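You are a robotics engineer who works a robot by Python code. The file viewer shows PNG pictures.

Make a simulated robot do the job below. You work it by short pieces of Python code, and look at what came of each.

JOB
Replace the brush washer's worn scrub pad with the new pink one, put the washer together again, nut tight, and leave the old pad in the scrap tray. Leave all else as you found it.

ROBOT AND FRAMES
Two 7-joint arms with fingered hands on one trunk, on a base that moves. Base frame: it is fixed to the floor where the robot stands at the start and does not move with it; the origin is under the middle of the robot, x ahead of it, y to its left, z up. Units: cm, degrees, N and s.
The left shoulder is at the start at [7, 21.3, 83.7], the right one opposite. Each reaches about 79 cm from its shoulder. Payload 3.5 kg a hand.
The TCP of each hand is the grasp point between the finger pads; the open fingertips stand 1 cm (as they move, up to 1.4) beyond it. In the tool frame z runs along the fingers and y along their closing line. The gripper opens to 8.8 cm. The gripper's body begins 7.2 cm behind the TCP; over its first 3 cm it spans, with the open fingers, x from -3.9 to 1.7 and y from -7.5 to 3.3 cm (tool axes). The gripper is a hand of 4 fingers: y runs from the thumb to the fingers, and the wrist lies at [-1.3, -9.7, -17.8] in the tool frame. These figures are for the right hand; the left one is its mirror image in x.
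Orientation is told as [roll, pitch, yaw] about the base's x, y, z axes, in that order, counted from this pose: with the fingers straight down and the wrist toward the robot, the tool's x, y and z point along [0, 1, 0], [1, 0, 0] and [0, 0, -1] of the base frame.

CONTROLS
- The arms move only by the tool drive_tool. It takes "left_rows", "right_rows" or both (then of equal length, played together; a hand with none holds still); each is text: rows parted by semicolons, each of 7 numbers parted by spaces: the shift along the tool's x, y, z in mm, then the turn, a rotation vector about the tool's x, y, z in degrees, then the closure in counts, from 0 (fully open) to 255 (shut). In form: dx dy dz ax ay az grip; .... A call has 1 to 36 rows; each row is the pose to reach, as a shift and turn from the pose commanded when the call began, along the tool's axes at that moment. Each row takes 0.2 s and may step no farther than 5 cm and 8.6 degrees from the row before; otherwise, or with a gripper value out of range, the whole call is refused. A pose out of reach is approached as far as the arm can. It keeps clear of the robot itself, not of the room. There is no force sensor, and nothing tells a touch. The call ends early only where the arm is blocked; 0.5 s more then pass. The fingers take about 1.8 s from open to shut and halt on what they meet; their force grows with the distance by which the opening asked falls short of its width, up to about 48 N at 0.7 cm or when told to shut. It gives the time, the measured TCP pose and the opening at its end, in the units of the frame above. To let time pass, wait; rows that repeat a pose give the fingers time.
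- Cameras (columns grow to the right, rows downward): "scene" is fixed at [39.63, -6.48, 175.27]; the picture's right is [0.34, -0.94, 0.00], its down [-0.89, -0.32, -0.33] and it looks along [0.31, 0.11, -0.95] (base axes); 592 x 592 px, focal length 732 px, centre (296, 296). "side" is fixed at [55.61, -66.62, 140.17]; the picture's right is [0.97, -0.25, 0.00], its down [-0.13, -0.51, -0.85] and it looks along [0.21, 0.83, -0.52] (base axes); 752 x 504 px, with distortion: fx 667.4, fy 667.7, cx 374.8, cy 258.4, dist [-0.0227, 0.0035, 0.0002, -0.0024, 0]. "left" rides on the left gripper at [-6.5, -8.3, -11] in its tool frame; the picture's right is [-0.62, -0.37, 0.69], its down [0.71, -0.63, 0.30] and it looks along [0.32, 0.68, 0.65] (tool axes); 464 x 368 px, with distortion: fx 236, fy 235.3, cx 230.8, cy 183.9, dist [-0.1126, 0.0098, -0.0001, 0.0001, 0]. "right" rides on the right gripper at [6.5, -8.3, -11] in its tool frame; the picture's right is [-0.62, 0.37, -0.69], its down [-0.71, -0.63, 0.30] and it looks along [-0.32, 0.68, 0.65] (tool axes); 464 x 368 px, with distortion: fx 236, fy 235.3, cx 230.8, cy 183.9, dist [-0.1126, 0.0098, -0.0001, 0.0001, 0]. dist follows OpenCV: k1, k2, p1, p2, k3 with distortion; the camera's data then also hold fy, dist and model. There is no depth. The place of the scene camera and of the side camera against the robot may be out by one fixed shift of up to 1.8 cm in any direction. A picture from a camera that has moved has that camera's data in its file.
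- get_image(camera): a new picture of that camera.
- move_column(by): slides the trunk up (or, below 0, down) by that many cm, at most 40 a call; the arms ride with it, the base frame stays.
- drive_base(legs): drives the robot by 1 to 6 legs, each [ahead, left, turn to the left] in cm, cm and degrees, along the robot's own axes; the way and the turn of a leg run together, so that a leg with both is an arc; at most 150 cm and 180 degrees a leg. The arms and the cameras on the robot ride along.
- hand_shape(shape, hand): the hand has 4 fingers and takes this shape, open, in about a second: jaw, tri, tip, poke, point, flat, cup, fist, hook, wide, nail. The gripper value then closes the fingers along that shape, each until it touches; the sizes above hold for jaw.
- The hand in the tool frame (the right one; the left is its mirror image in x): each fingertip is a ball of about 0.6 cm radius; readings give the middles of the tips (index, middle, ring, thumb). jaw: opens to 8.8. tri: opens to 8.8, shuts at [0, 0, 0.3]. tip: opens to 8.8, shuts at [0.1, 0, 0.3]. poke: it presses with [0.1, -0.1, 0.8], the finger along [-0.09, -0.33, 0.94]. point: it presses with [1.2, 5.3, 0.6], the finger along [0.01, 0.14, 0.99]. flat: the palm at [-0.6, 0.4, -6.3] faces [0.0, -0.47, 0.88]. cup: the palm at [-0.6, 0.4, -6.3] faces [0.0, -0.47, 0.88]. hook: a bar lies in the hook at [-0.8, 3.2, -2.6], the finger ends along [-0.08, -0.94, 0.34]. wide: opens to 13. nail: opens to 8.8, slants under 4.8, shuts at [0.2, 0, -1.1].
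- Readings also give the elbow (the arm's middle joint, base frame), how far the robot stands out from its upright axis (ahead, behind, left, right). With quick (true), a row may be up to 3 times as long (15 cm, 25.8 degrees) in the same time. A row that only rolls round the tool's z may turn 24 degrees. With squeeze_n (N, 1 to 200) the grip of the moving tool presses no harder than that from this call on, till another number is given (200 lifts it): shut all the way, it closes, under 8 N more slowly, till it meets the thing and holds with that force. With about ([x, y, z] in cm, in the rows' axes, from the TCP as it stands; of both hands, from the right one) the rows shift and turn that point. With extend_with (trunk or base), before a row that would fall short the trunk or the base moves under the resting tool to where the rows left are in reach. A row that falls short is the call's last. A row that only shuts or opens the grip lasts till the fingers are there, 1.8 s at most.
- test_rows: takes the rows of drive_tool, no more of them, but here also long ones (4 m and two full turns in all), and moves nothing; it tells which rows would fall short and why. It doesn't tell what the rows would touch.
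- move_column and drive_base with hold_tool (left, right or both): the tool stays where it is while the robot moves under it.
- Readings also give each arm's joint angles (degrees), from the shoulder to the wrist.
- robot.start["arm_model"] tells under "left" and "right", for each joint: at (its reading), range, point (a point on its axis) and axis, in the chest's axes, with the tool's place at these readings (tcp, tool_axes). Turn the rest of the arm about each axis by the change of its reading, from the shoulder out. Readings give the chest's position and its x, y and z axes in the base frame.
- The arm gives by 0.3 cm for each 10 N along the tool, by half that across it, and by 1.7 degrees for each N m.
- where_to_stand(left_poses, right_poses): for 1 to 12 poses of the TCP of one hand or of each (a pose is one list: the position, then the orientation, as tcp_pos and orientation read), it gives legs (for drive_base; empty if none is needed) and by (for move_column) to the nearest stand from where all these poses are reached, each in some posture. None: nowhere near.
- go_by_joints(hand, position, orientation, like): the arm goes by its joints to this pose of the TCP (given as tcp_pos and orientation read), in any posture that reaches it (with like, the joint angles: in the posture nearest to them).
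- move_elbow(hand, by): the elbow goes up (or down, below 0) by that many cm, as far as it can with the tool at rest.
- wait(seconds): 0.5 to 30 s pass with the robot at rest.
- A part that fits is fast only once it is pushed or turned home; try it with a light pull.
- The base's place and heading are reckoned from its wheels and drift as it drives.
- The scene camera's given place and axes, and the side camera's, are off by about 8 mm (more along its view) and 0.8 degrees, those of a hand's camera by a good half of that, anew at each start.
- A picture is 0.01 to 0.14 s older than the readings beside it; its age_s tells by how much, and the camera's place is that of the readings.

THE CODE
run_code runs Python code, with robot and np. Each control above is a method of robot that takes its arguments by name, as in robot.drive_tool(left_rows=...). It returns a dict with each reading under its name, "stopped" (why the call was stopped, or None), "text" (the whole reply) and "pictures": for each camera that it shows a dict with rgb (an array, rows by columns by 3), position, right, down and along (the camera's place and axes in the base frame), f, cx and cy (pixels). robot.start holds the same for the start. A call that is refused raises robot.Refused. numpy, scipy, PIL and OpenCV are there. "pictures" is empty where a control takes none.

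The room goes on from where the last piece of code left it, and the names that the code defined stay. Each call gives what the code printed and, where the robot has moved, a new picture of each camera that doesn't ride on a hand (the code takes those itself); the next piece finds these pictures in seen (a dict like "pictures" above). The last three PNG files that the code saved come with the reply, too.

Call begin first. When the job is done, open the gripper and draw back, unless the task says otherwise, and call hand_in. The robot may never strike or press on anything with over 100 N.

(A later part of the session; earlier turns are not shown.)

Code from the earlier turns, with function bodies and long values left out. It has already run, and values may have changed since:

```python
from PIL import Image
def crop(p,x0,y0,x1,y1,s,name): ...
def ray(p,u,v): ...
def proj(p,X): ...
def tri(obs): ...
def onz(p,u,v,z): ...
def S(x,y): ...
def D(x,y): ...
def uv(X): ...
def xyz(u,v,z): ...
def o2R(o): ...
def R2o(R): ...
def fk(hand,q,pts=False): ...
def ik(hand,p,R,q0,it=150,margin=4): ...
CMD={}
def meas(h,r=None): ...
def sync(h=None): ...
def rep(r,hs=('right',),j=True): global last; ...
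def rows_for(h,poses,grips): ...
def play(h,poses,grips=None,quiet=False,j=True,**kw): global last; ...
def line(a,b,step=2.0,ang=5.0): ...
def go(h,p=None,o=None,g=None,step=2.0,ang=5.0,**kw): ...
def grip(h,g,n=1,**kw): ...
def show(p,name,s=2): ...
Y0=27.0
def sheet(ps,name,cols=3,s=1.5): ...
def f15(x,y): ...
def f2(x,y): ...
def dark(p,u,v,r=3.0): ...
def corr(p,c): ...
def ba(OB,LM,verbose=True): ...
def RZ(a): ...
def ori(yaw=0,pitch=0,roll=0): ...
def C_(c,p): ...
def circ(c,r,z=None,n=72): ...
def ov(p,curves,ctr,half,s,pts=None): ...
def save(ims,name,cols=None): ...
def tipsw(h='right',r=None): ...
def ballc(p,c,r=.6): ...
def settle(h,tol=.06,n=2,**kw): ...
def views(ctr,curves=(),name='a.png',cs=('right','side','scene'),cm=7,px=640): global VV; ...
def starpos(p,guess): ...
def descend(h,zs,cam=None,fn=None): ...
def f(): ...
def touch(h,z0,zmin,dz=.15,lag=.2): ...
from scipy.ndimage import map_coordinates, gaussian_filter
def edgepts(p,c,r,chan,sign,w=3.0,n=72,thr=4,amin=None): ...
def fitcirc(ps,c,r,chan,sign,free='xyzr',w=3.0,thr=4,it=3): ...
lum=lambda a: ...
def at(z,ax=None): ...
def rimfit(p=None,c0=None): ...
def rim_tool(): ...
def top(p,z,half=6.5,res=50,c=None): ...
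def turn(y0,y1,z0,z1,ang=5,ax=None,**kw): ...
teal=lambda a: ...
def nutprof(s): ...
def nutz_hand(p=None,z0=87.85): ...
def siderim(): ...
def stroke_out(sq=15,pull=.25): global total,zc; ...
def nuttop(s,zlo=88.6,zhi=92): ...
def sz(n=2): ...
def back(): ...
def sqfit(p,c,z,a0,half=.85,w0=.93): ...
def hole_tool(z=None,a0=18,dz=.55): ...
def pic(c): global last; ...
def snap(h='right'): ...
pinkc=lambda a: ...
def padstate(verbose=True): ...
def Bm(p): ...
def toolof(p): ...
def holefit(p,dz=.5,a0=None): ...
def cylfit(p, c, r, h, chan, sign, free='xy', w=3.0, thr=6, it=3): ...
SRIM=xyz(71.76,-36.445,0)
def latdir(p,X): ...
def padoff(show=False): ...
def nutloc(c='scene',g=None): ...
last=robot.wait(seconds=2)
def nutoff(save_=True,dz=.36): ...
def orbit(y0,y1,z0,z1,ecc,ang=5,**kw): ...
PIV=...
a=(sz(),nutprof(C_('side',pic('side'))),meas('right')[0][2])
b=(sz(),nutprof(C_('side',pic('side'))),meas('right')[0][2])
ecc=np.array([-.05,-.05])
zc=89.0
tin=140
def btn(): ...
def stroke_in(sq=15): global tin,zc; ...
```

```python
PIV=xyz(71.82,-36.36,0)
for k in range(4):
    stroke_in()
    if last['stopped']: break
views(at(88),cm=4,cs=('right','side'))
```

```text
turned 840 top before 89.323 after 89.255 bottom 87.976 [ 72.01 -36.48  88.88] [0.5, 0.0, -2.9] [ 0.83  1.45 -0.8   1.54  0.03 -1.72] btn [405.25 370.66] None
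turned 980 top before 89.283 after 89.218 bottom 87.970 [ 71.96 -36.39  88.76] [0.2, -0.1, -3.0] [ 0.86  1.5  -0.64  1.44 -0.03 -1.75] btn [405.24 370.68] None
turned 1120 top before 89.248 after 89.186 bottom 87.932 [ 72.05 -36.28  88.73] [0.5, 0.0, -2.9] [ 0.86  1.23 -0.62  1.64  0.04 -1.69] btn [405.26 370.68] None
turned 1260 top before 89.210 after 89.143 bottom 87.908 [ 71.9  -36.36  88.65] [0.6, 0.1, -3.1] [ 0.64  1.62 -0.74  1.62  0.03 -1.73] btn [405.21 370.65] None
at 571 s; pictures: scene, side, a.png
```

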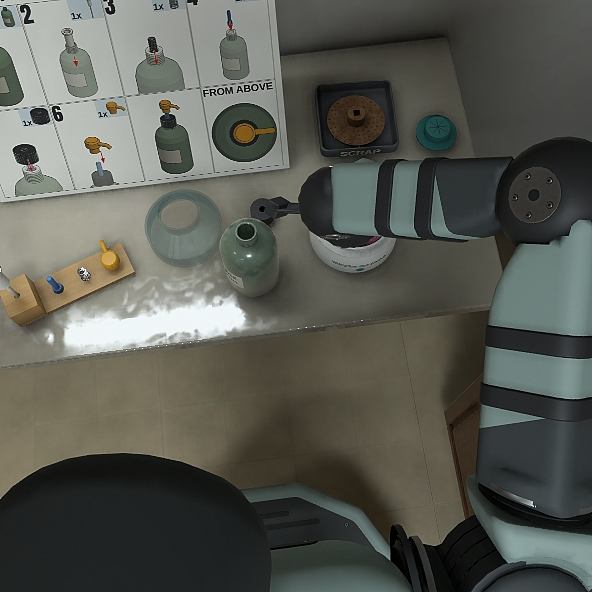

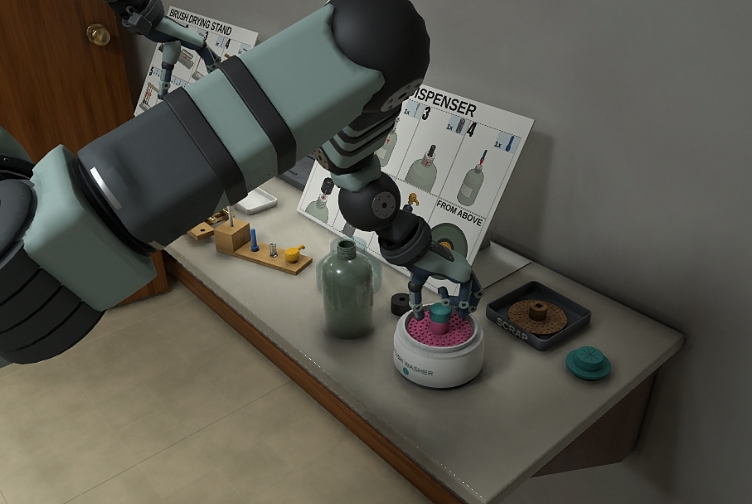

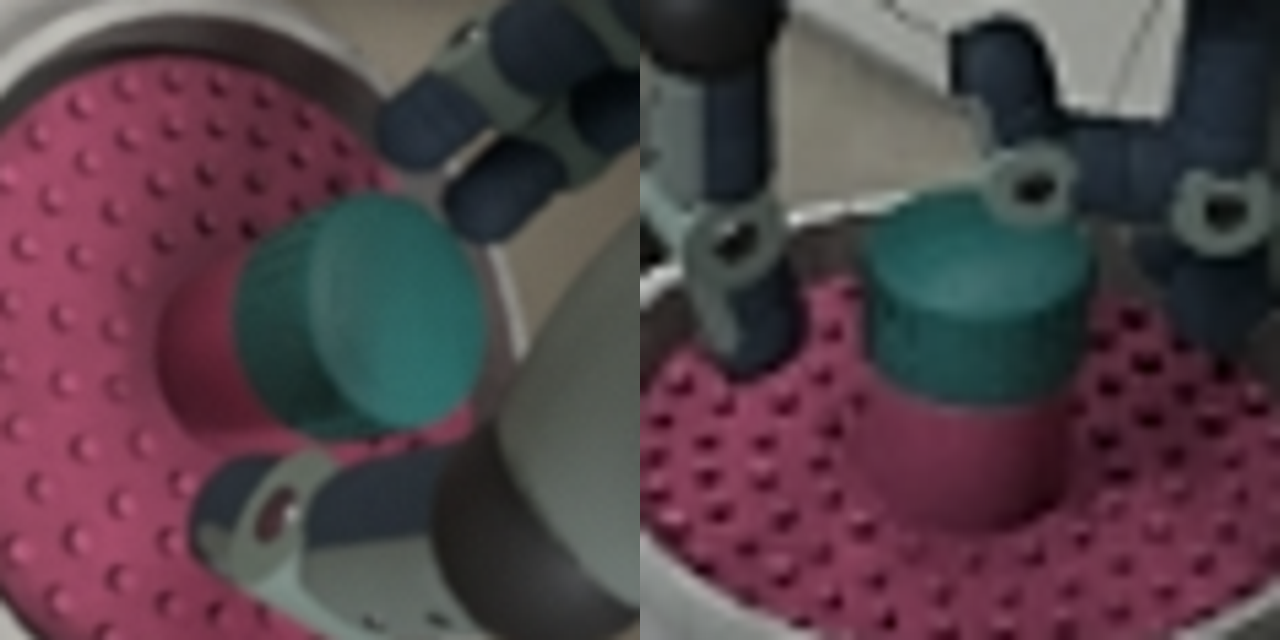

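```python
def unwrap(p,c,angs,z0=88.05,z1=88.95,r=1.41):
    zs=np.linspace(z1,z0,12); a=np.radians(angs)
    X=np.stack([c[0]+r*np.cos(a)[None]+0*zs[:,None],c[1]+r*np.sin(a)[None]+0*zs[:,None],zs[:,None]+0*a[None]],-1)
    q=proj(p,X.reshape(-1,3)); g=p['rgb'].astype(float)[...,1]
    return map_coordinates(g,[q[:,1],q[:,0]],order=3).reshape(len(zs),len(a))
def knurl(n=3):
    ps=[C_('side',pic('side')) for _ in range(n)]; s=ps[0]; d=s['position']-SRIM; a0=np.degrees(np.arctan2(d[1],d[0]))
    angs=a0+np.arange(-50,50.1,.5); pr=np.mean([unwrap(p,SRIM,angs).mean(0) for p in ps],0)
    ps=[C_('right',pic('right')) for _ in range(n)]; p=ps[0]; c,_,_=rimfit(p); d=p['position']-c; a1=np.degrees(np.arctan2(d[1],d[0]))
    angh=a1+np.arange(-65,10.1,.5); ph=np.mean([unwrap(q,c,angh).mean(0) for q in ps],0)
    hp=lambda v:(v-gaussian_filter(v,8))/gaussian_filter(v,8)
    return hp(pr),hp(ph),a1
def strip(L,name):
    A=np.array([np.r_[k[0],np.zeros(10),k[1]] for k in L]); im=np.clip(128+A*1500,0,255).astype(np.uint8)
    Image.fromarray(im).resize((im.shape[1]*4,im.shape[0]*40),Image.NEAREST).save(name)
def fine(y0,y1,step,L):
    y=y0
    while y>y1+1e-6:
        orbit(y,y-step,zc-.03,zc-.03,ecc,ang=3.5,quiet=True); y-=step; r=last; k=knurl(); 
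        cs=np.corrcoef(k[0][40:-40],L[-1][0][40:-40])[0,1]; chh=np.corrcoef(k[1][20:-20],L[-1][1][20:-20])[0,1]; L.append(k)
        print(y,'yaw lag %.1f'%(r['right_orientation'][2]-Y0-y),'same in side %.2f same in hand %.2f'%(cs,chh),'top',sz(),np.array(r['right_fingertips'])[[0,1,3],:2].ravel(),'btn',btn())
        if r['stopped']: break
orbit(-30,110,zc,zc,ecc,ang=8,quiet=True); print('top',sz())
grip('right',255,n=2,squeeze_n=15,quiet=True)
KL=[knurl()]; fine(110,-30,14,KL); tin+=140
strip(KL,'a.png')
for i in (0,5,10):
    for j in (0,1):
        v=KL[i][j]; F=np.abs(np.fft.rfft(v*np.hanning(len(v)),2048)); k=F[30:].argmax()+30; print(i,j,'period %.1f'%(2048*.5/k),end='; ')
```

```text
top 89.175
96 yaw lag 0.3 same in side 0.56 same in hand 0.83 top 89.174 [ 0.73  1.58 -0.83  1.64  0.   -1.69] btn [405.29 370.72]
82 yaw lag 0.4 same in side 0.01 same in hand 0.68 top 89.189 [ 0.78  1.53 -0.75  1.58  0.   -1.69] btn [405.26 370.67]
68 yaw lag 0.2 same in side 0.47 same in hand 0.80 top 89.198 [ 0.74  1.45 -0.75  1.58  0.   -1.69] btn [405.3  370.72]
54 yaw lag 0.3 same in side -0.10 same in hand 0.90 top 89.049 [ 0.74  1.45 -0.75  1.58  0.   -1.69] btn [405.25 370.64]
40 yaw lag 0.2 same in side -0.05 same in hand 0.29 top 88.811 [ 0.74  1.45 -0.75  1.58  0.03 -1.65] btn [405.25 370.66]
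26 yaw lag 0.2 same in side 0.05 same in hand 0.74 top 89.173 [ 0.74  1.45 -0.75  1.58  0.03 -1.65] btn [405.25 370.77]
12 yaw lag 0.1 same in side -0.21 same in hand 0.94 top 89.166 [ 0.74  1.45 -0.75  1.58  0.03 -1.65] btn [405.23 370.67]
-2 yaw lag 0.0 same in side -0.24 same in hand 0.60 top 89.163 [ 0.7   1.5  -0.84  1.45  0.03 -1.65] btn [405.26 370.69]
-16 yaw lag 0.1 same in side -0.59 same in hand 0.43 top 89.152 [ 0.7   1.5  -0.84  1.45  0.02 -1.71] btn [405.22 370.61]
-30 yaw lag -0.1 same in side 0.66 same in hand 0.41 top 89.095 [ 0.7   1.5  -0.84  1.45  0.02 -1.71] btn [405.27 370.67]
0 0 period 12.8; 0 1 period 14.6; 5 0 period 20.1; 5 1 period 13.1; 10 0 period 13.0; 10 1 period 13.3;
at 589 s; pictures: scene, side, a.png
```

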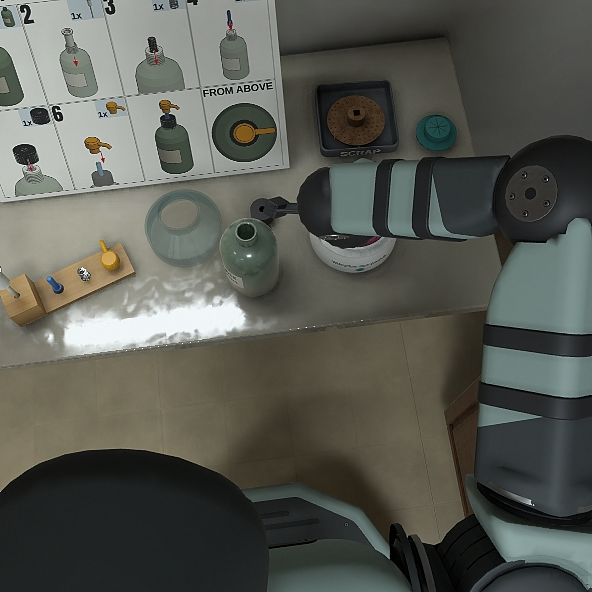

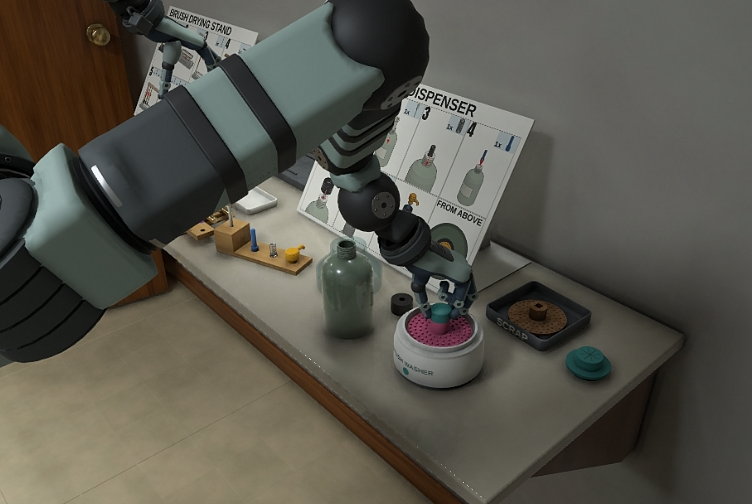

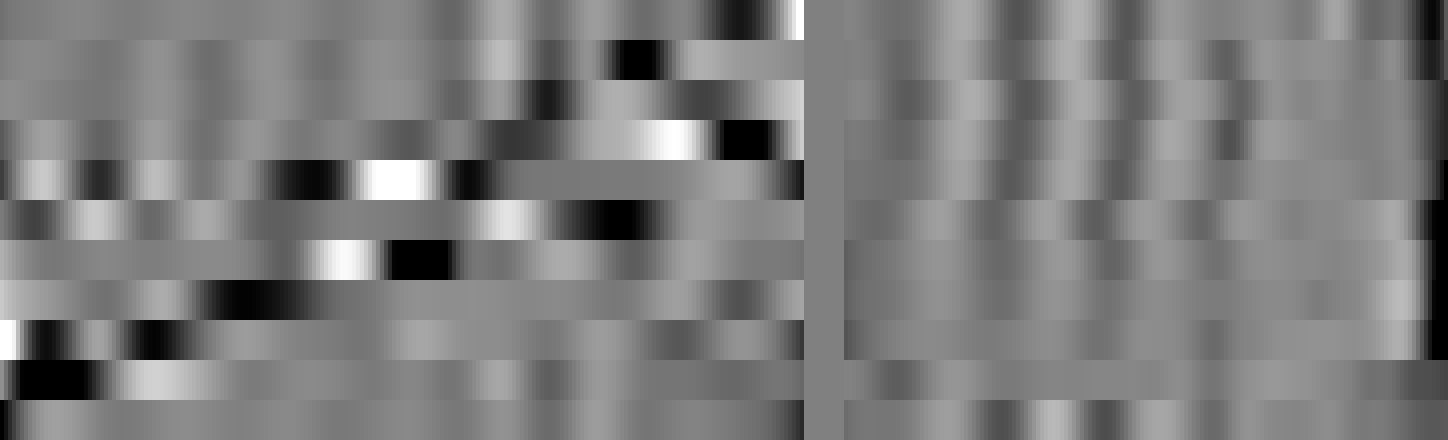

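```python
def phase(k):
    v=k[1][10:110]; a=np.arange(len(v))*.5; z=(v*np.hanning(len(v))*np.exp(-2j*np.pi*a/12.857)).sum(); return np.degrees(np.angle(z))/360*12.857,abs(z)
def fine(y0,n,step,L):
    y=y0
    for i in range(n):
        orbit(y,y-step,zc-.03,zc-.03,ecc,ang=3.3,quiet=True); y-=step; r=last; k=knurl(); L.append(k)
        print('%.1f'%y,'yaw lag %.1f'%(r['right_orientation'][2]-Y0-y),'knurl phase in hand %.1f amp %.2f'%phase(k),'top',sz(),np.array(r['right_fingertips'])[[0,1,3],:2].ravel(),'btn',btn())
        if r['stopped']: break
    return y
grip('right',130,n=2,quiet=True); zc-=.02
orbit(-30,110,zc,zc,ecc,ang=8,quiet=True); print('top',sz())
grip('right',255,n=2,squeeze_n=15,quiet=True)
KL=[knurl()]; print(phase(KL[0])); ycur=fine(110,5,19.29,KL)
strip(KL,'a.png'); views(at(88),cm=4,cs=('right','side'),name='b.png')
```

```text
top 89.14
(np.float64(2.7443429725344934), np.float64(0.5014341150204683))
90.7 yaw lag 0.3 knurl phase in hand -2.4 amp 0.58 top 89.138 [ 0.79  1.39 -0.7   1.6  -0.02 -1.61] btn [405.26 370.68]
71.4 yaw lag 0.1 knurl phase in hand -2.1 amp 0.71 top 89.157 [ 0.79  1.39 -0.7   1.6   0.16 -1.74] btn [405.25 370.71]
52.1 yaw lag 0.4 knurl phase in hand -5.2 amp 0.48 top 88.903 [ 0.78  1.4  -0.7   1.6   0.05 -1.66] btn [405.27 370.75]
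32.8 yaw lag 0.1 knurl phase in hand 3.1 amp 0.39 top 89.129 [ 0.95  1.39 -0.86  1.66  0.05 -1.66] btn [405.29 370.7 ]
13.6 yaw lag 0.6 knurl phase in hand -1.5 amp 0.28 top 89.149 [ 0.78  1.43 -0.75  1.55  0.05 -1.66] btn [405.27 370.72]
at 604 s; pictures: scene, side, a.png, b.png
```

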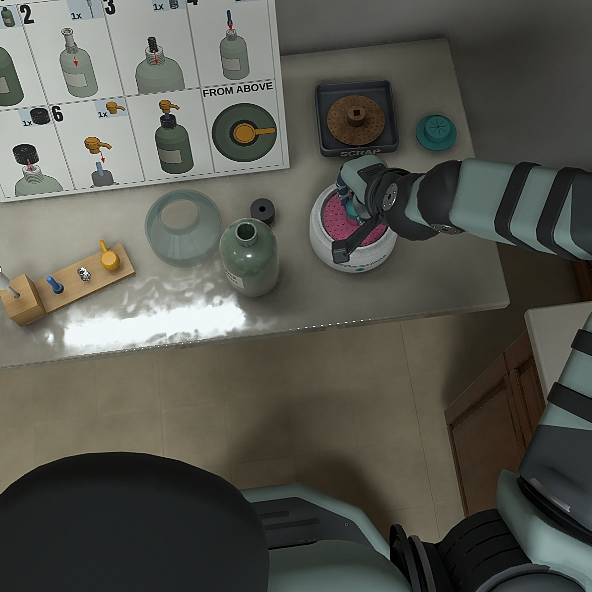

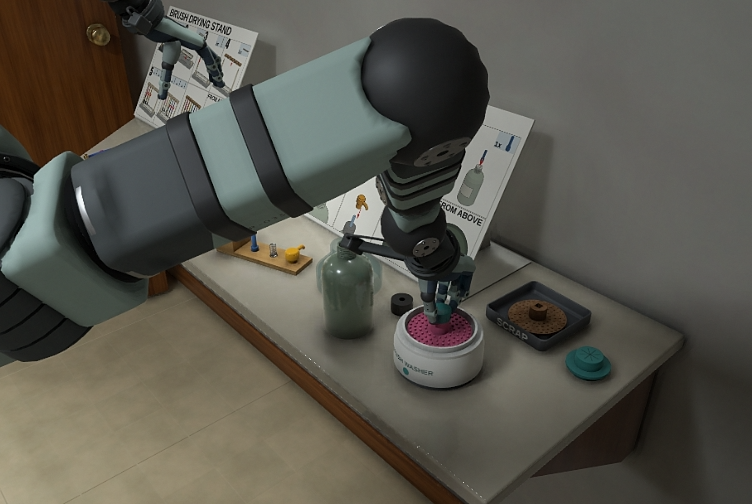

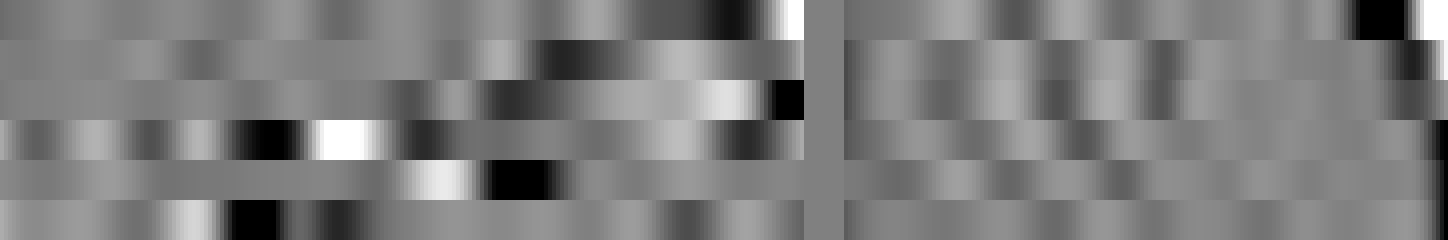

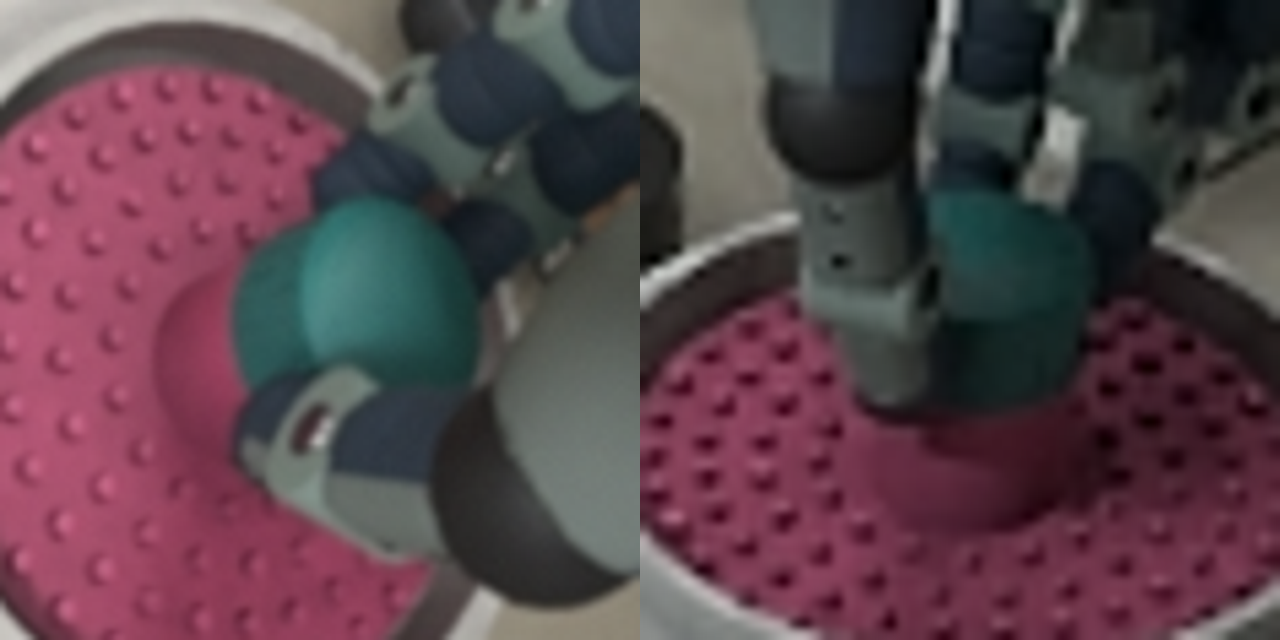

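```python
def ph_side(k):
    v=k[0][20:170]; a=np.arange(len(v))*.5; z=(v*np.hanning(len(v))*np.exp(-2j*np.pi*a/12.857)).sum(); return np.degrees(np.angle(z))/360*12.857,abs(z)
def look():
    k=knurl(5); KL.append(k); print('side phase %.1f amp %.2f'%ph_side(k),'hand phase %.1f amp %.2f'%phase(k),'hand az %.1f'%k[2],'top',sz(4),'btn',btn())
def test(d,sq):
    grip('right',255,n=2,squeeze_n=sq,quiet=True)
    orbit(110,110-d,zc-.02,zc-.02,ecc,ang=3,quiet=True); r=last
    print('turn',d,'sq',sq,'yaw lag %.1f'%(r['right_orientation'][2]-Y0-110+d),np.array(r['right_fingertips'])[[0,1,3],:2].ravel(),r['stopped'])
    grip('right',130,n=2,quiet=True); orbit(110-d,110,zc,zc,ecc,ang=8,quiet=True); look()
grip('right',130,n=2,quiet=True); orbit(ycur,110,zc,zc,ecc,ang=8,quiet=True)
KL=[]; look()
test(32.1,15); test(29,15); test(35,15)
strip(KL,'a.png')
```

```text
side phase 0.7 amp 0.13 hand phase 4.1 amp 0.62 hand az -78.3 top 89.123 btn [405.26 370.72]
turn 32.1 sq 15 yaw lag 0.5 [ 0.78  1.12 -0.82  1.77  0.1  -1.64] None
side phase 4.9 amp 0.32 hand phase 6.3 amp 0.66 hand az -79.0 top 89.119 btn [405.28 370.72]
turn 29 sq 15 yaw lag 0.4 [ 0.75  1.26 -0.75  1.71  0.35 -1.6 ] None
side phase -4.3 amp 0.23 hand phase -1.4 amp 0.61 hand az -78.0 top 89.118 btn [405.26 370.7 ]
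turn 35 sq 15 yaw lag 0.4 [ 0.67  1.23 -0.72  1.6   0.91 -1.35] None
side phase 4.4 amp 0.50 hand phase -6.0 amp 0.64 hand az -78.0 top 89.115 btn [405.26 370.69]
at 631 s; pictures: scene, side, a.png
```

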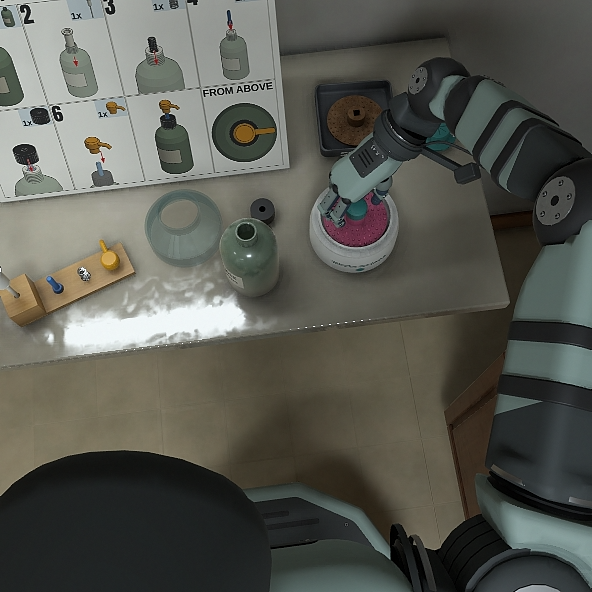

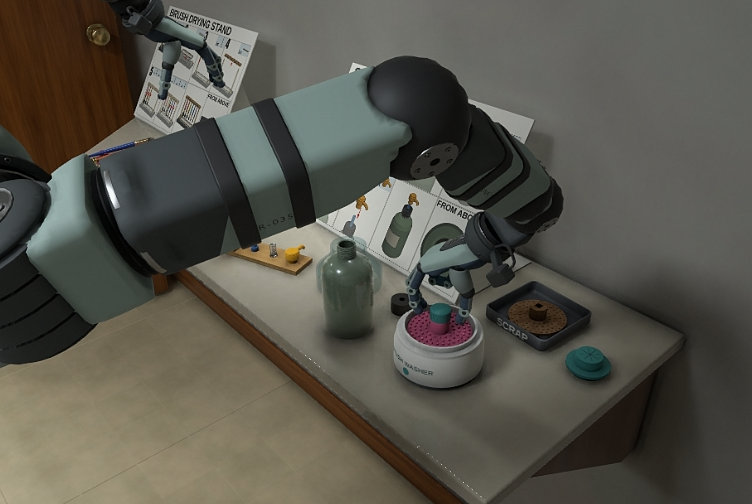

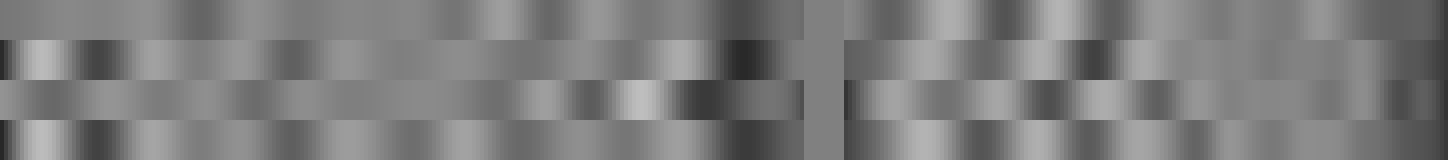

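```python
test(20,25); test(20,25); test(23,25)
strip(KL,'a.png'); views(at(87),cm=7,cs=('right','side'),name='b.png')
```

```text
turn 20 sq 25 yaw lag 0.5 [ 0.88  1.29 -0.47  1.71 -0.36 -1.69] None
side phase 5.2 amp 0.39 hand phase -5.8 amp 0.70 hand az -78.4 top 89.119 btn [405.26 370.66]
turn 20 sq 25 yaw lag 0.2 [ 0.84  1.27 -1.03  1.57 -0.35 -1.62] None
side phase 5.2 amp 0.36 hand phase -5.2 amp 0.57 hand az -77.9 top 89.118 btn [405.29 370.73]
turn 23 sq 25 yaw lag 0.5 [ 0.89  1.09 -0.61  1.75 -0.33 -1.59] None
side phase 5.2 amp 0.31 hand phase -4.1 amp 0.62 hand az -78.2 top 89.117 btn [405.26 370.71]
at 650 s; pictures: scene, side, a.png, b.png
```

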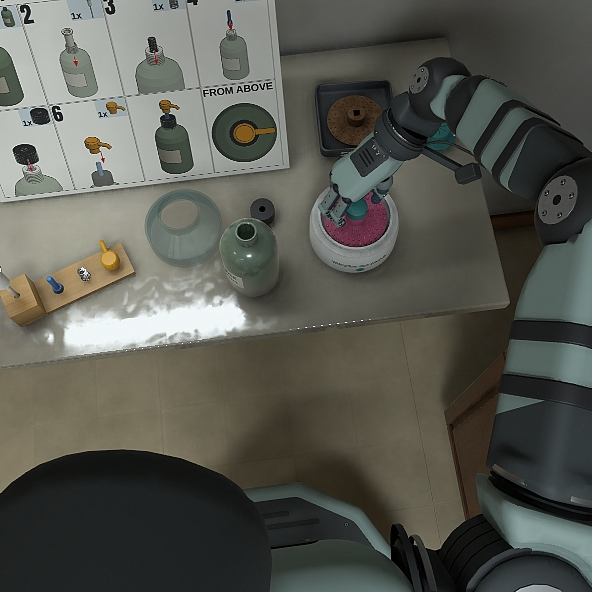

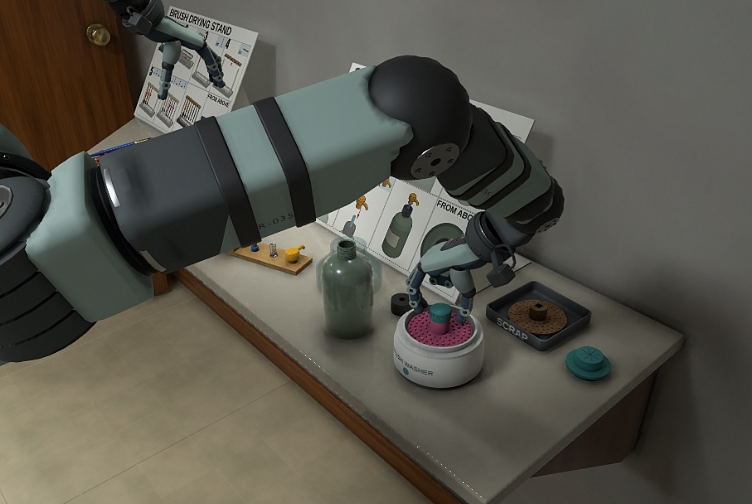

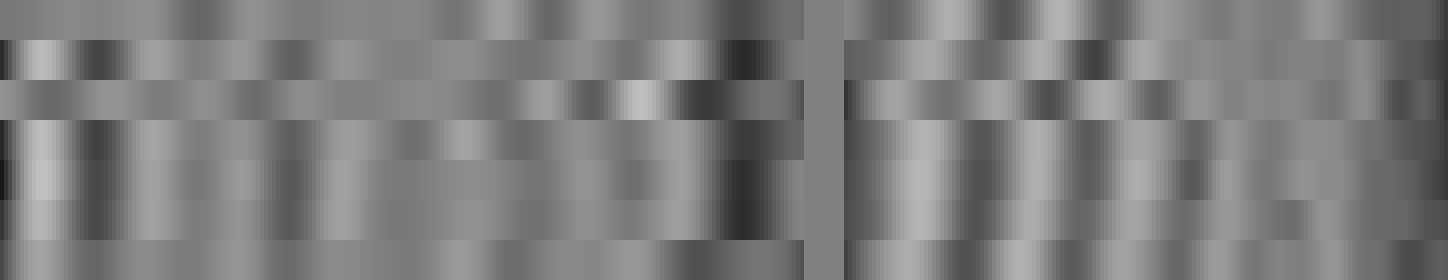

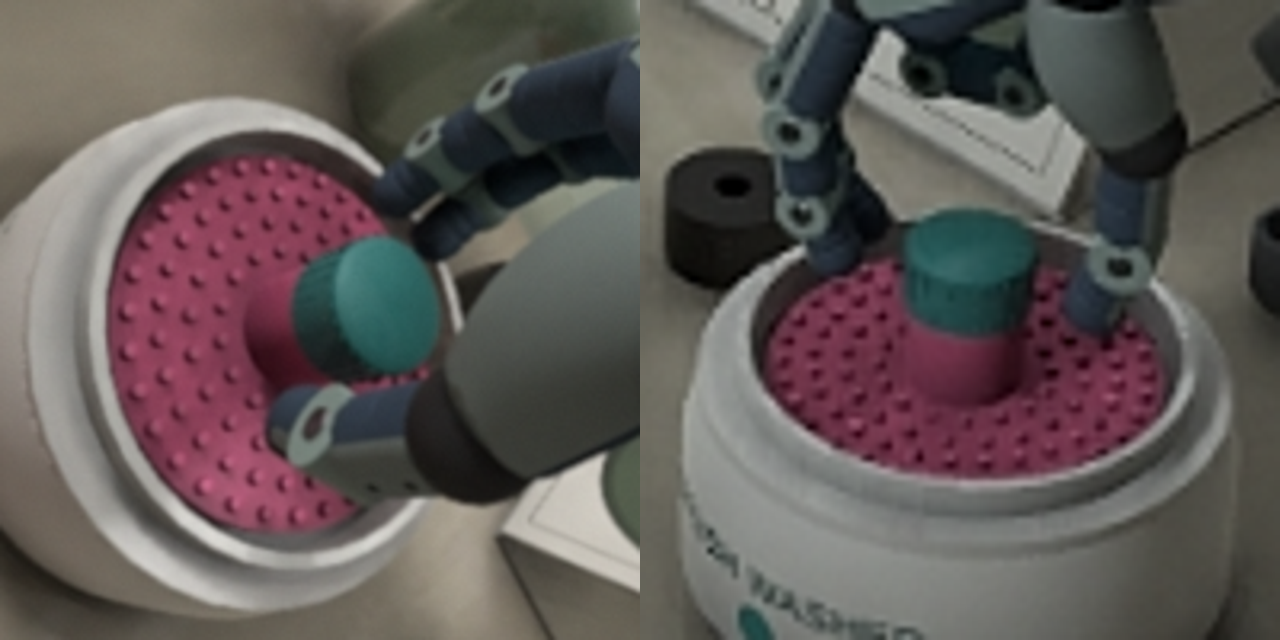

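```python
def hk():
    ps=[C_('right',pic('right')) for _ in range(3)]; p=ps[0]; c,_,_=rimfit(p); d=p['position']-c; a1=np.degrees(np.arctan2(d[1],d[0]))
    angh=a1+np.arange(-65,10.1,.5); ph=np.mean([unwrap(q,c,angh).mean(0) for q in ps],0); v=(ph-gaussian_filter(ph,8))/gaussian_filter(ph,8)
    return (np.zeros(1),v,a1)
def track(y0,n,step,sq):
    grip('right',255,n=2,squeeze_n=sq,quiet=True); L=[hk()]; y=y0; p0=phase(L[0])[0]; rel=0
    for i in range(n):
        orbit(y,y-step,zc-.02,zc-.02,ecc,ang=3.5,quiet=True); y-=step; r=last; k=hk(); L.append(k); p1,amp=phase(k)
        rel+=(p1-p0+6.43+1.5)%12.857-6.43-1.5; p0=p1
        print('hand turned %.1f'%(L[0][2]-k[2]),'nut turned %.1f'%(L[0][2]-k[2]+rel),'amp %.2f'%amp,np.array(r['right_fingertips'])[[0,1,3],:2].ravel(),'btn',btn())
        if r['stopped']: break
    grip('right',130,n=2,quiet=True); orbit(y,110,zc,zc,ecc,ang=8,quiet=True); look()
    return L
L=track(110,14,3,25); strip(L,'a.png')
```

```text
hand turned 3.1 nut turned 0.3 amp 0.62 [ 0.58  1.42 -0.8   1.59  0.   -1.62] btn [405.29 370.72]
hand turned 6.1 nut turned 0.3 amp 0.49 [ 0.74  1.45 -0.63  1.57 -0.05 -1.55] btn [405.27 370.67]
hand turned 9.5 nut turned 0.7 amp 0.63 [ 0.76  1.32 -0.58  1.69 -0.15 -1.57] btn [405.23 370.66]
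hand turned 12.3 nut turned 0.6 amp 0.69 [ 0.75  1.33 -0.58  1.69 -0.35 -1.62] btn [405.27 370.73]
hand turned 15.2 nut turned 0.7 amp 0.59 [ 0.57  1.41 -0.54  1.71 -0.1  -1.69] btn [405.26 370.68]
hand turned 18.1 nut turned 0.8 amp 0.68 [ 0.65  1.25 -0.81  1.71 -0.27 -1.72] btn [405.25 370.67]
hand turned 21.3 nut turned 0.9 amp 0.63 [ 0.65  1.25 -0.81  1.71 -0.27 -1.72] btn [405.24 370.67]
hand turned 23.2 nut turned 2.1 amp 0.46 [ 0.7   1.38 -0.66  1.61 -0.04 -1.68] btn [405.28 370.67]
hand turned 25.7 nut turned 1.2 amp 0.62 [ 0.82  1.38 -0.97  1.63 -0.24 -1.56] btn [405.27 370.66]
hand turned 29.5 nut turned 1.8 amp 0.67 [ 0.82  1.38 -0.97  1.63 -0.28 -1.63] btn [405.27 370.72]
hand turned 31.6 nut turned 2.4 amp 0.56 [ 0.82  1.31 -0.71  1.55 -0.28 -1.63] btn [405.27 370.68]
hand turned 34.6 nut turned 2.6 amp 0.58 [ 0.92  1.22 -0.65  1.68 -0.28 -1.63] btn [405.27 370.7 ]
hand turned 37.7 nut turned 5.5 amp 0.58 [ 0.92  1.22 -0.65  1.68 -0.21 -1.61] btn [405.22 370.66]
hand turned 43.8 nut turned 7.8 amp 0.68 [ 0.7   0.81 -0.8   1.08  1.3   0.74] btn [405.27 370.68]
side phase -1.1 amp 0.44 hand phase 2.2 amp 0.63 hand az -78.2 top 89.113 btn [405.22 370.69]
at 663 s; pictures: scene, side, a.png
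```

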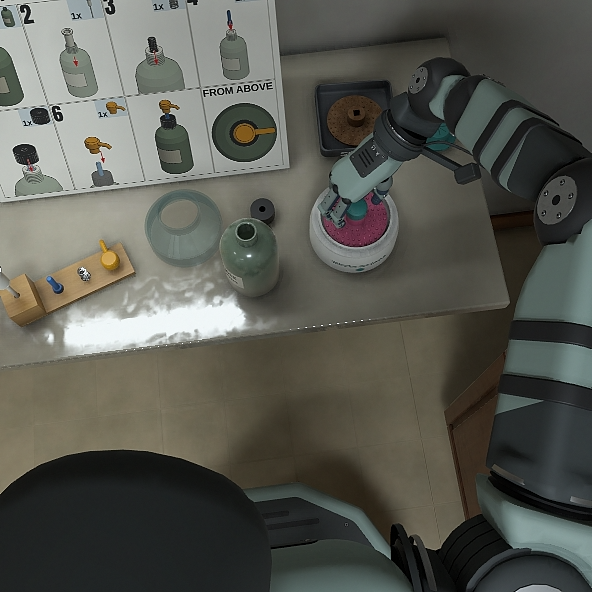

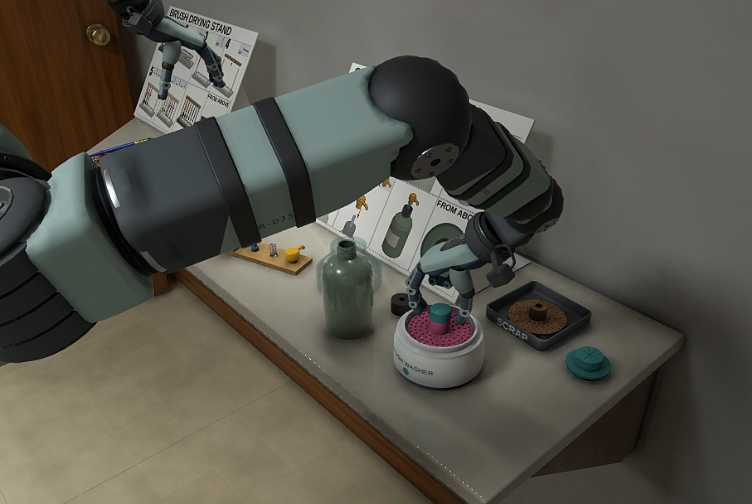

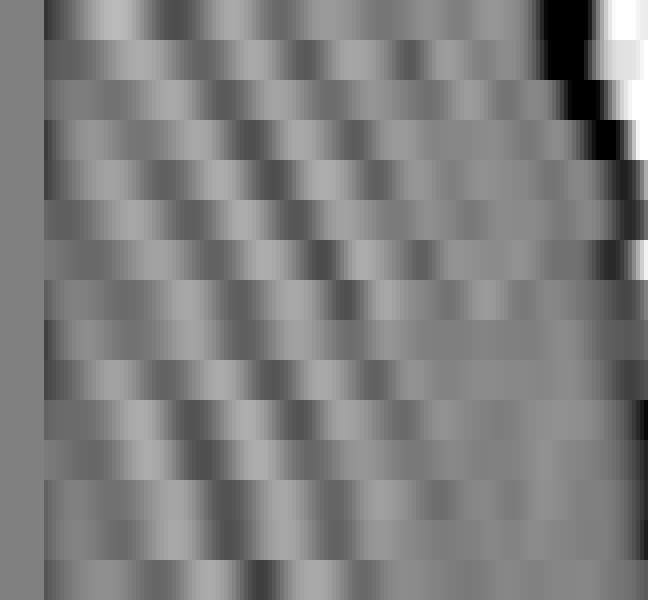

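```python
def fcen(r=None):
    T=np.array((r or last)['right_fingertips'])[[0,1,3],:2]; A=2*(T[1:]-T[0]); b=(T[1:]**2).sum(1)-(T[0]**2).sum(); return np.linalg.solve(A,b)
def track(y0,n,step,sq):
    grip('right',255,n=2,squeeze_n=sq,quiet=True); L=[hk()]; y=y0; p0=phase(L[0])[0]; rel=0; print('centre',fcen())
    for i in range(n):
        orbit(y,y-step,zc-.02,zc-.02,ecc,ang=3.5,quiet=True); y-=step; r=last; k=hk(); L.append(k); p1,amp=phase(k)
        rel+=(p1-p0+6.43+1.5)%12.857-6.43-1.5; p0=p1; T=np.array(r['right_fingertips'])[[0,1,3],:2].ravel(); bt=btn()
        print('hand turned %.1f'%(L[0][2]-k[2]),'nut turned %.1f'%(L[0][2]-k[2]+rel),'lag %.1f'%(r['right_orientation'][2]-Y0-y),T,'centre',fcen(r),'btn',bt)
        if r['stopped'] or abs(T[4])>.8 or abs(bt[0]-405.26)>1: break
    grip('right',130,n=2,quiet=True); orbit(y,116,zc,zc,ecc,ang=8,quiet=True); orbit(116,110,zc,zc,ecc,ang=3,quiet=True); look()
    return L
zc=88.85; ecc=np.array([.17,-.05])
orbit(110,116,zc,zc,ecc,ang=3,quiet=True); orbit(116,110,zc,zc,ecc,ang=3); look(); rim_tool()
L=track(110,12,3,36); strip(L,'a.png')
```

```text
t=664.8 stop=None | right uvz=[ 71.94 -36.49  88.87] o=[ -0.1  -0.2 137.2] gap=4.54 q=[ 111   23   23   68   -7  -63 -113]
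side phase -1.3 amp 0.43 hand phase 3.3 amp 0.60 hand az -77.4 top 89.114 btn [405.28 370.73]
rim [ 71.9  -36.46  86.67] 61 0.022 axis in tool [0.03 0.04]
centre [-0.09  0.02]
hand turned 3.1 nut turned 0.2 lag 0.6 [ 0.54  1.52 -0.73  1.53 -0.11 -1.61] centre [-0.11  0.02] btn [405.27 370.67]
hand turned 6.4 nut turned -0.1 lag 0.2 [ 0.54  1.52 -0.78  1.53 -0.22 -1.59] centre [-0.13  0.04] btn [405.25 370.69]
hand turned 9.6 nut turned -0.0 lag 0.5 [ 0.56  1.38 -0.78  1.53 -0.35 -1.62] centre [-0.27 -0.01] btn [405.25 370.67]
hand turned 12.3 nut turned 0.4 lag 0.5 [ 0.38  1.46 -0.69  1.55 -0.41 -1.74] centre [-0.29 -0.07] btn [405.25 370.65]
hand turned 15.5 nut turned 0.5 lag 0.7 [ 0.38  1.46 -0.77  1.51 -0.46 -1.68] centre [-0.26 -0.05] btn [405.27 370.71]
hand turned 17.5 nut turned 0.9 lag 0.9 [ 0.68  1.49 -0.76  1.53 -0.26 -1.61] centre [-0.08  0.03] btn [405.26 370.67]
hand turned 20.7 nut turned 1.2 lag 0.5 [ 0.68  1.49 -0.91  1.61 -0.36 -1.62] centre [-0.23  0.06] btn [405.29 370.71]
hand turned 23.2 nut turned 1.5 lag 0.6 [ 0.68  1.49 -0.95  1.42 -0.32 -1.58] centre [-0.07  0.04] btn [405.27 370.73]
hand turned 26.3 nut turned 4.1 lag 0.6 [ 0.78  1.55 -0.95  1.42 -0.32 -1.58] centre [0.02 0.06] btn [405.21 370.65]
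hand turned 29.1 nut turned 4.3 lag 0.3 [ 1.04  1.51 -0.79  1.34 -0.31 -1.53] centre [0.25 0.04] btn [405.28 370.72]
hand turned 31.4 nut turned 6.9 lag 0.5 [ 1.04  1.51 -0.88  1.25 -0.31 -1.53] centre [0.26 0.04] btn [405.32 370.72]
hand turned 34.6 nut turned 10.2 lag 0.5 [ 0.86  1.42 -0.88  1.25 -0.31 -1.53] centre [0.12 0.01] btn [405.27 370.73]
side phase -0.4 amp 0.33 hand phase 3.4 amp 0.67 hand az -77.6 top 89.109 btn [405.27 370.68]
at 678 s; pictures: scene, side, a.png
```

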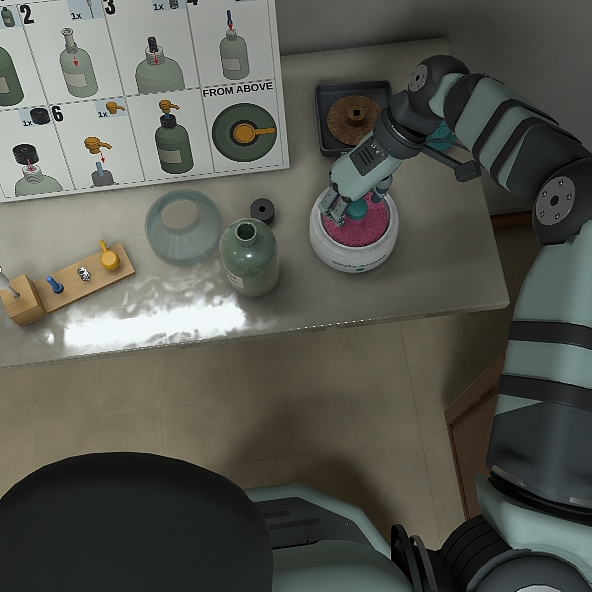

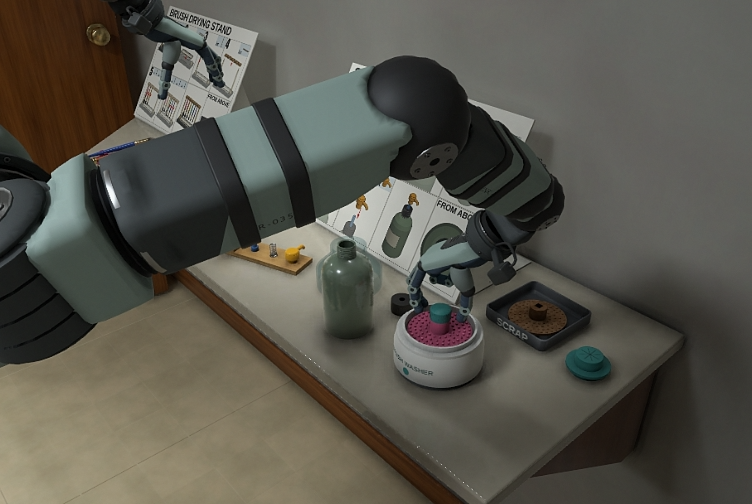

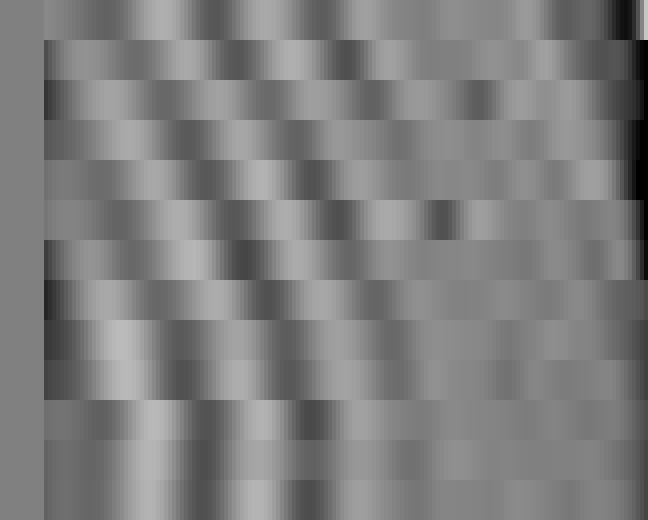

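```python
ecc=np.array([.12,-.05])
L=track(110,32,3,38); strip(L,'a.png')
```

```text
centre [0.03 0.09]
hand turned 3.2 nut turned -0.1 lag 0.1 [ 0.96  1.41 -0.79  1.58 -0.02 -1.64] centre [-0.06  0.05] btn [405.27 370.77]
hand turned 6.3 nut turned -0.5 lag 0.0 [ 0.96  1.41 -0.79  1.58 -0.24 -1.58] centre [-0.05  0.08] btn [405.26 370.65]
hand turned 9.4 nut turned -0.3 lag 0.1 [ 0.9   1.31 -0.79  1.58 -0.37 -1.64] centre [-0.17  0.02] btn [405.23 370.7 ]
hand turned 12.7 nut turned 0.3 lag 0.1 [ 0.9   1.31 -0.71  1.51 -0.37 -1.64] centre [-0.08 -0.02] btn [405.28 370.66]
hand turned 15.2 nut turned 0.2 lag 0.5 [ 0.7   1.3  -0.78  1.6  -0.52 -1.63] centre [-0.33  0.01] btn [405.24 370.68]
hand turned 18.2 nut turned 0.6 lag 0.5 [ 0.76  1.28 -0.72  1.72 -0.29 -1.61] centre [-0.41  0.07] btn [405.27 370.67]
hand turned 21.3 nut turned 0.9 lag 0.9 [ 0.76  1.28 -0.72  1.72 -0.29 -1.61] centre [-0.41  0.07] btn [405.27 370.68]
hand turned 24.1 nut turned 0.9 lag 0.9 [ 0.81  1.24 -0.6   1.74 -0.37 -1.67] centre [-0.41  0.04] btn [405.26 370.62]
hand turned 26.5 nut turned 2.8 lag 1.1 [ 0.81  1.24 -0.6   1.74 -0.37 -1.67] centre [-0.41  0.04] btn [405.32 370.72]
hand turned 30.0 nut turned 5.8 lag 1.0 [ 0.81  1.24 -0.6   1.74 -0.31 -1.6 ] centre [-0.4   0.08] btn [405.25 370.69]
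hand turned 33.2 nut turned 9.2 lag 1.1 [ 0.81  1.24 -0.6   1.74 -0.31 -1.6 ] centre [-0.4   0.08] btn [405.29 370.65]
hand turned 35.6 nut turned 11.1 lag 1.1 [ 0.81  1.24 -0.6   1.74 -0.31 -1.6 ] centre [-0.4   0.08] btn [405.27 370.66]
hand turned 38.8 nut turned 13.5 lag 1.1 [ 0.81  1.24 -0.6   1.74 -0.42 -1.6 ] centre [-0.4   0.08] btn [405.27 370.68]
hand turned 41.7 nut turned 15.7 lag 1.3 [ 0.81  1.24 -0.6   1.74 -0.42 -1.6 ] centre [-0.4   0.08] btn [405.25 370.69]
hand turned 44.5 nut turned 18.3 lag 1.1 [ 0.94  1.28 -0.9   1.63 -0.44 -1.5 ] centre [-0.23  0.13] btn [405.26 370.64]
hand turned 47.9 nut turned 20.6 lag 1.3 [ 0.94  1.28 -0.9   1.63 -0.44 -1.5 ] centre [-0.23  0.13] btn [405.27 370.71]
hand turned 50.3 nut turned 22.2 lag 1.5 [ 0.94  1.28 -0.98  1.61 -0.44 -1.5 ] centre [-0.25  0.14] btn [405.23 370.69]
hand turned 53.6 nut turned 24.8 lag 1.4 [ 0.94  1.28 -0.98  1.61 -0.56 -1.49] centre [-0.25  0.13] btn [405.28 370.69]
hand turned 56.4 nut turned 26.0 lag 1.6 [ 0.94  1.28 -0.98  1.61 -0.56 -1.49] centre [-0.25  0.13] btn [405.25 370.69]
hand turned 59.8 nut turned 28.3 lag 1.2 [ 0.94  1.28 -0.79  1.68 -0.6  -1.54] centre [-0.24  0.1 ] btn [405.29 370.72]
hand turned 62.6 nut turned 30.1 lag 1.4 [ 0.94  1.28 -0.79  1.68 -0.6  -1.54] centre [-0.24  0.1 ] btn [405.28 370.71]
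hand turned 65.9 nut turned 32.0 lag 1.2 [ 0.94  1.28 -0.79  1.68 -0.65 -1.44] centre [-0.23  0.14] btn [405.25 370.69]
hand turned 68.3 nut turned 33.6 lag 1.6 [ 0.95  1.11 -0.79  1.68 -0.73 -1.49] centre [-0.34  0.1 ] btn [405.29 370.7 ]
hand turned 71.2 nut turned 34.8 lag 1.1 [ 0.91  1.18 -0.91  1.68 -0.75 -1.42] centre [-0.35  0.15] btn [405.25 370.69]
hand turned 74.3 nut turned 35.0 lag 1.4 [ 0.91  1.18 -0.91  1.68 -0.78 -1.43] centre [-0.35  0.15] btn [405.26 370.69]
hand turned 77.1 nut turned 34.5 lag 1.4 [ 0.9   1.13 -0.91  1.68 -0.9  -1.41] centre [-0.39  0.14] btn [405.28 370.68]
side phase -4.7 amp 0.46 hand phase -1.5 amp 0.66 hand az -78.5 top 89.109 btn [405.26 370.71]
at 701 s; pictures: scene, side, a.png
```

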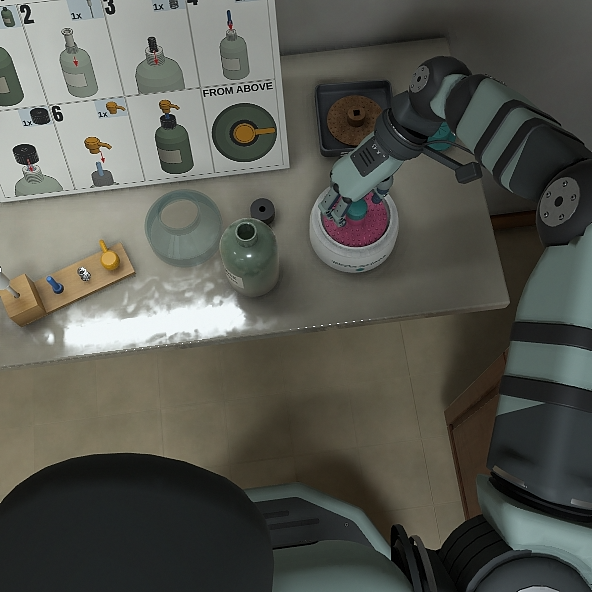

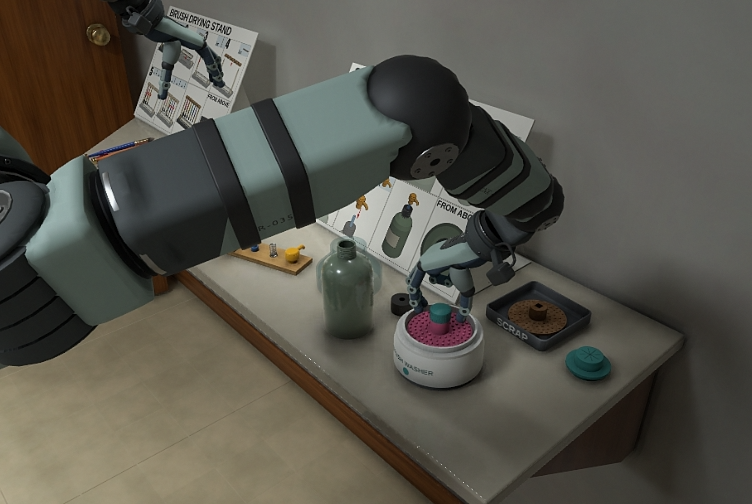

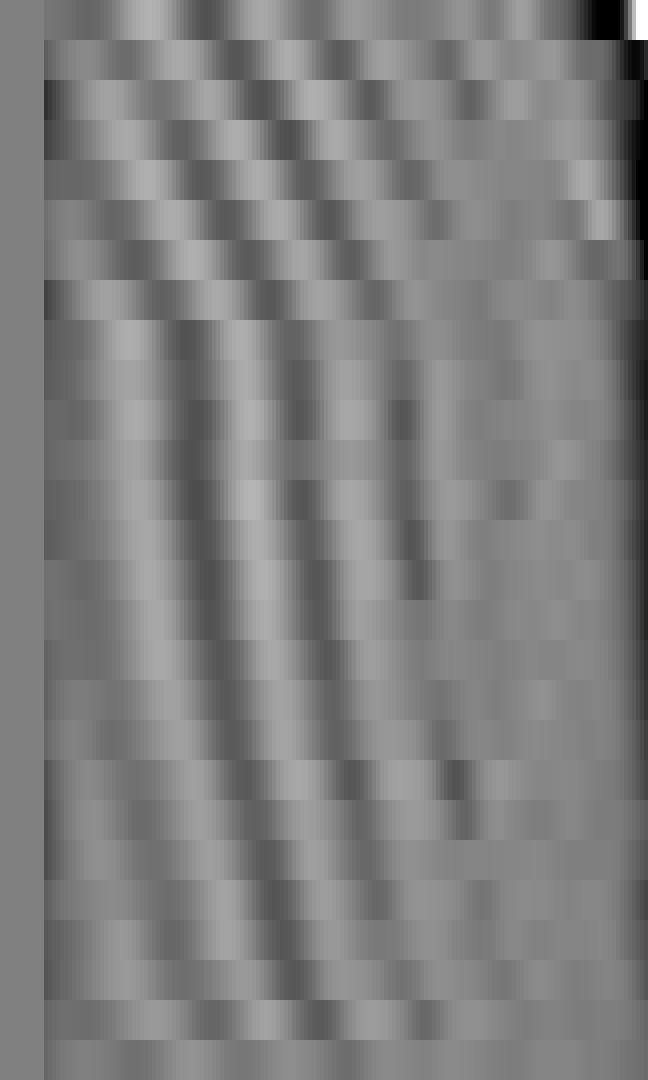

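```python
L=track(110,16,3,38); strip(L,'a.png')
```

```text
centre [-0.35  0.05]
hand turned 3.2 nut turned 0.4 lag 0.1 [ 0.91  1.18 -0.76  1.69 -0.03 -1.49] centre [-0.33  0.12] btn [405.25 370.68]
hand turned 6.0 nut turned 0.3 lag 0.5 [ 0.89  1.15 -0.76  1.69 -0.15 -1.53] centre [-0.37  0.1 ] btn [405.29 370.73]
hand turned 8.9 nut turned 0.4 lag 0.5 [ 0.89  1.15 -0.76  1.69 -0.16 -1.58] centre [-0.38  0.07] btn [405.25 370.67]
hand turned 12.3 nut turned 0.3 lag 0.6 [ 0.61  1.18 -0.76  1.69 -0.29 -1.41] centre [-0.56  0.13] btn [405.24 370.69]
hand turned 18.2 nut turned 1.0 lag 0.8 [ 0.57  0.65 -0.64  0.7   1.21  1.37] centre [0.01 1.79] btn [405.27 370.69]
side phase -5.3 amp 0.38 hand phase -1.8 amp 0.69 hand az -78.5 top 89.103 btn [405.27 370.65]
at 710 s; pictures: scene, side, a.png
```

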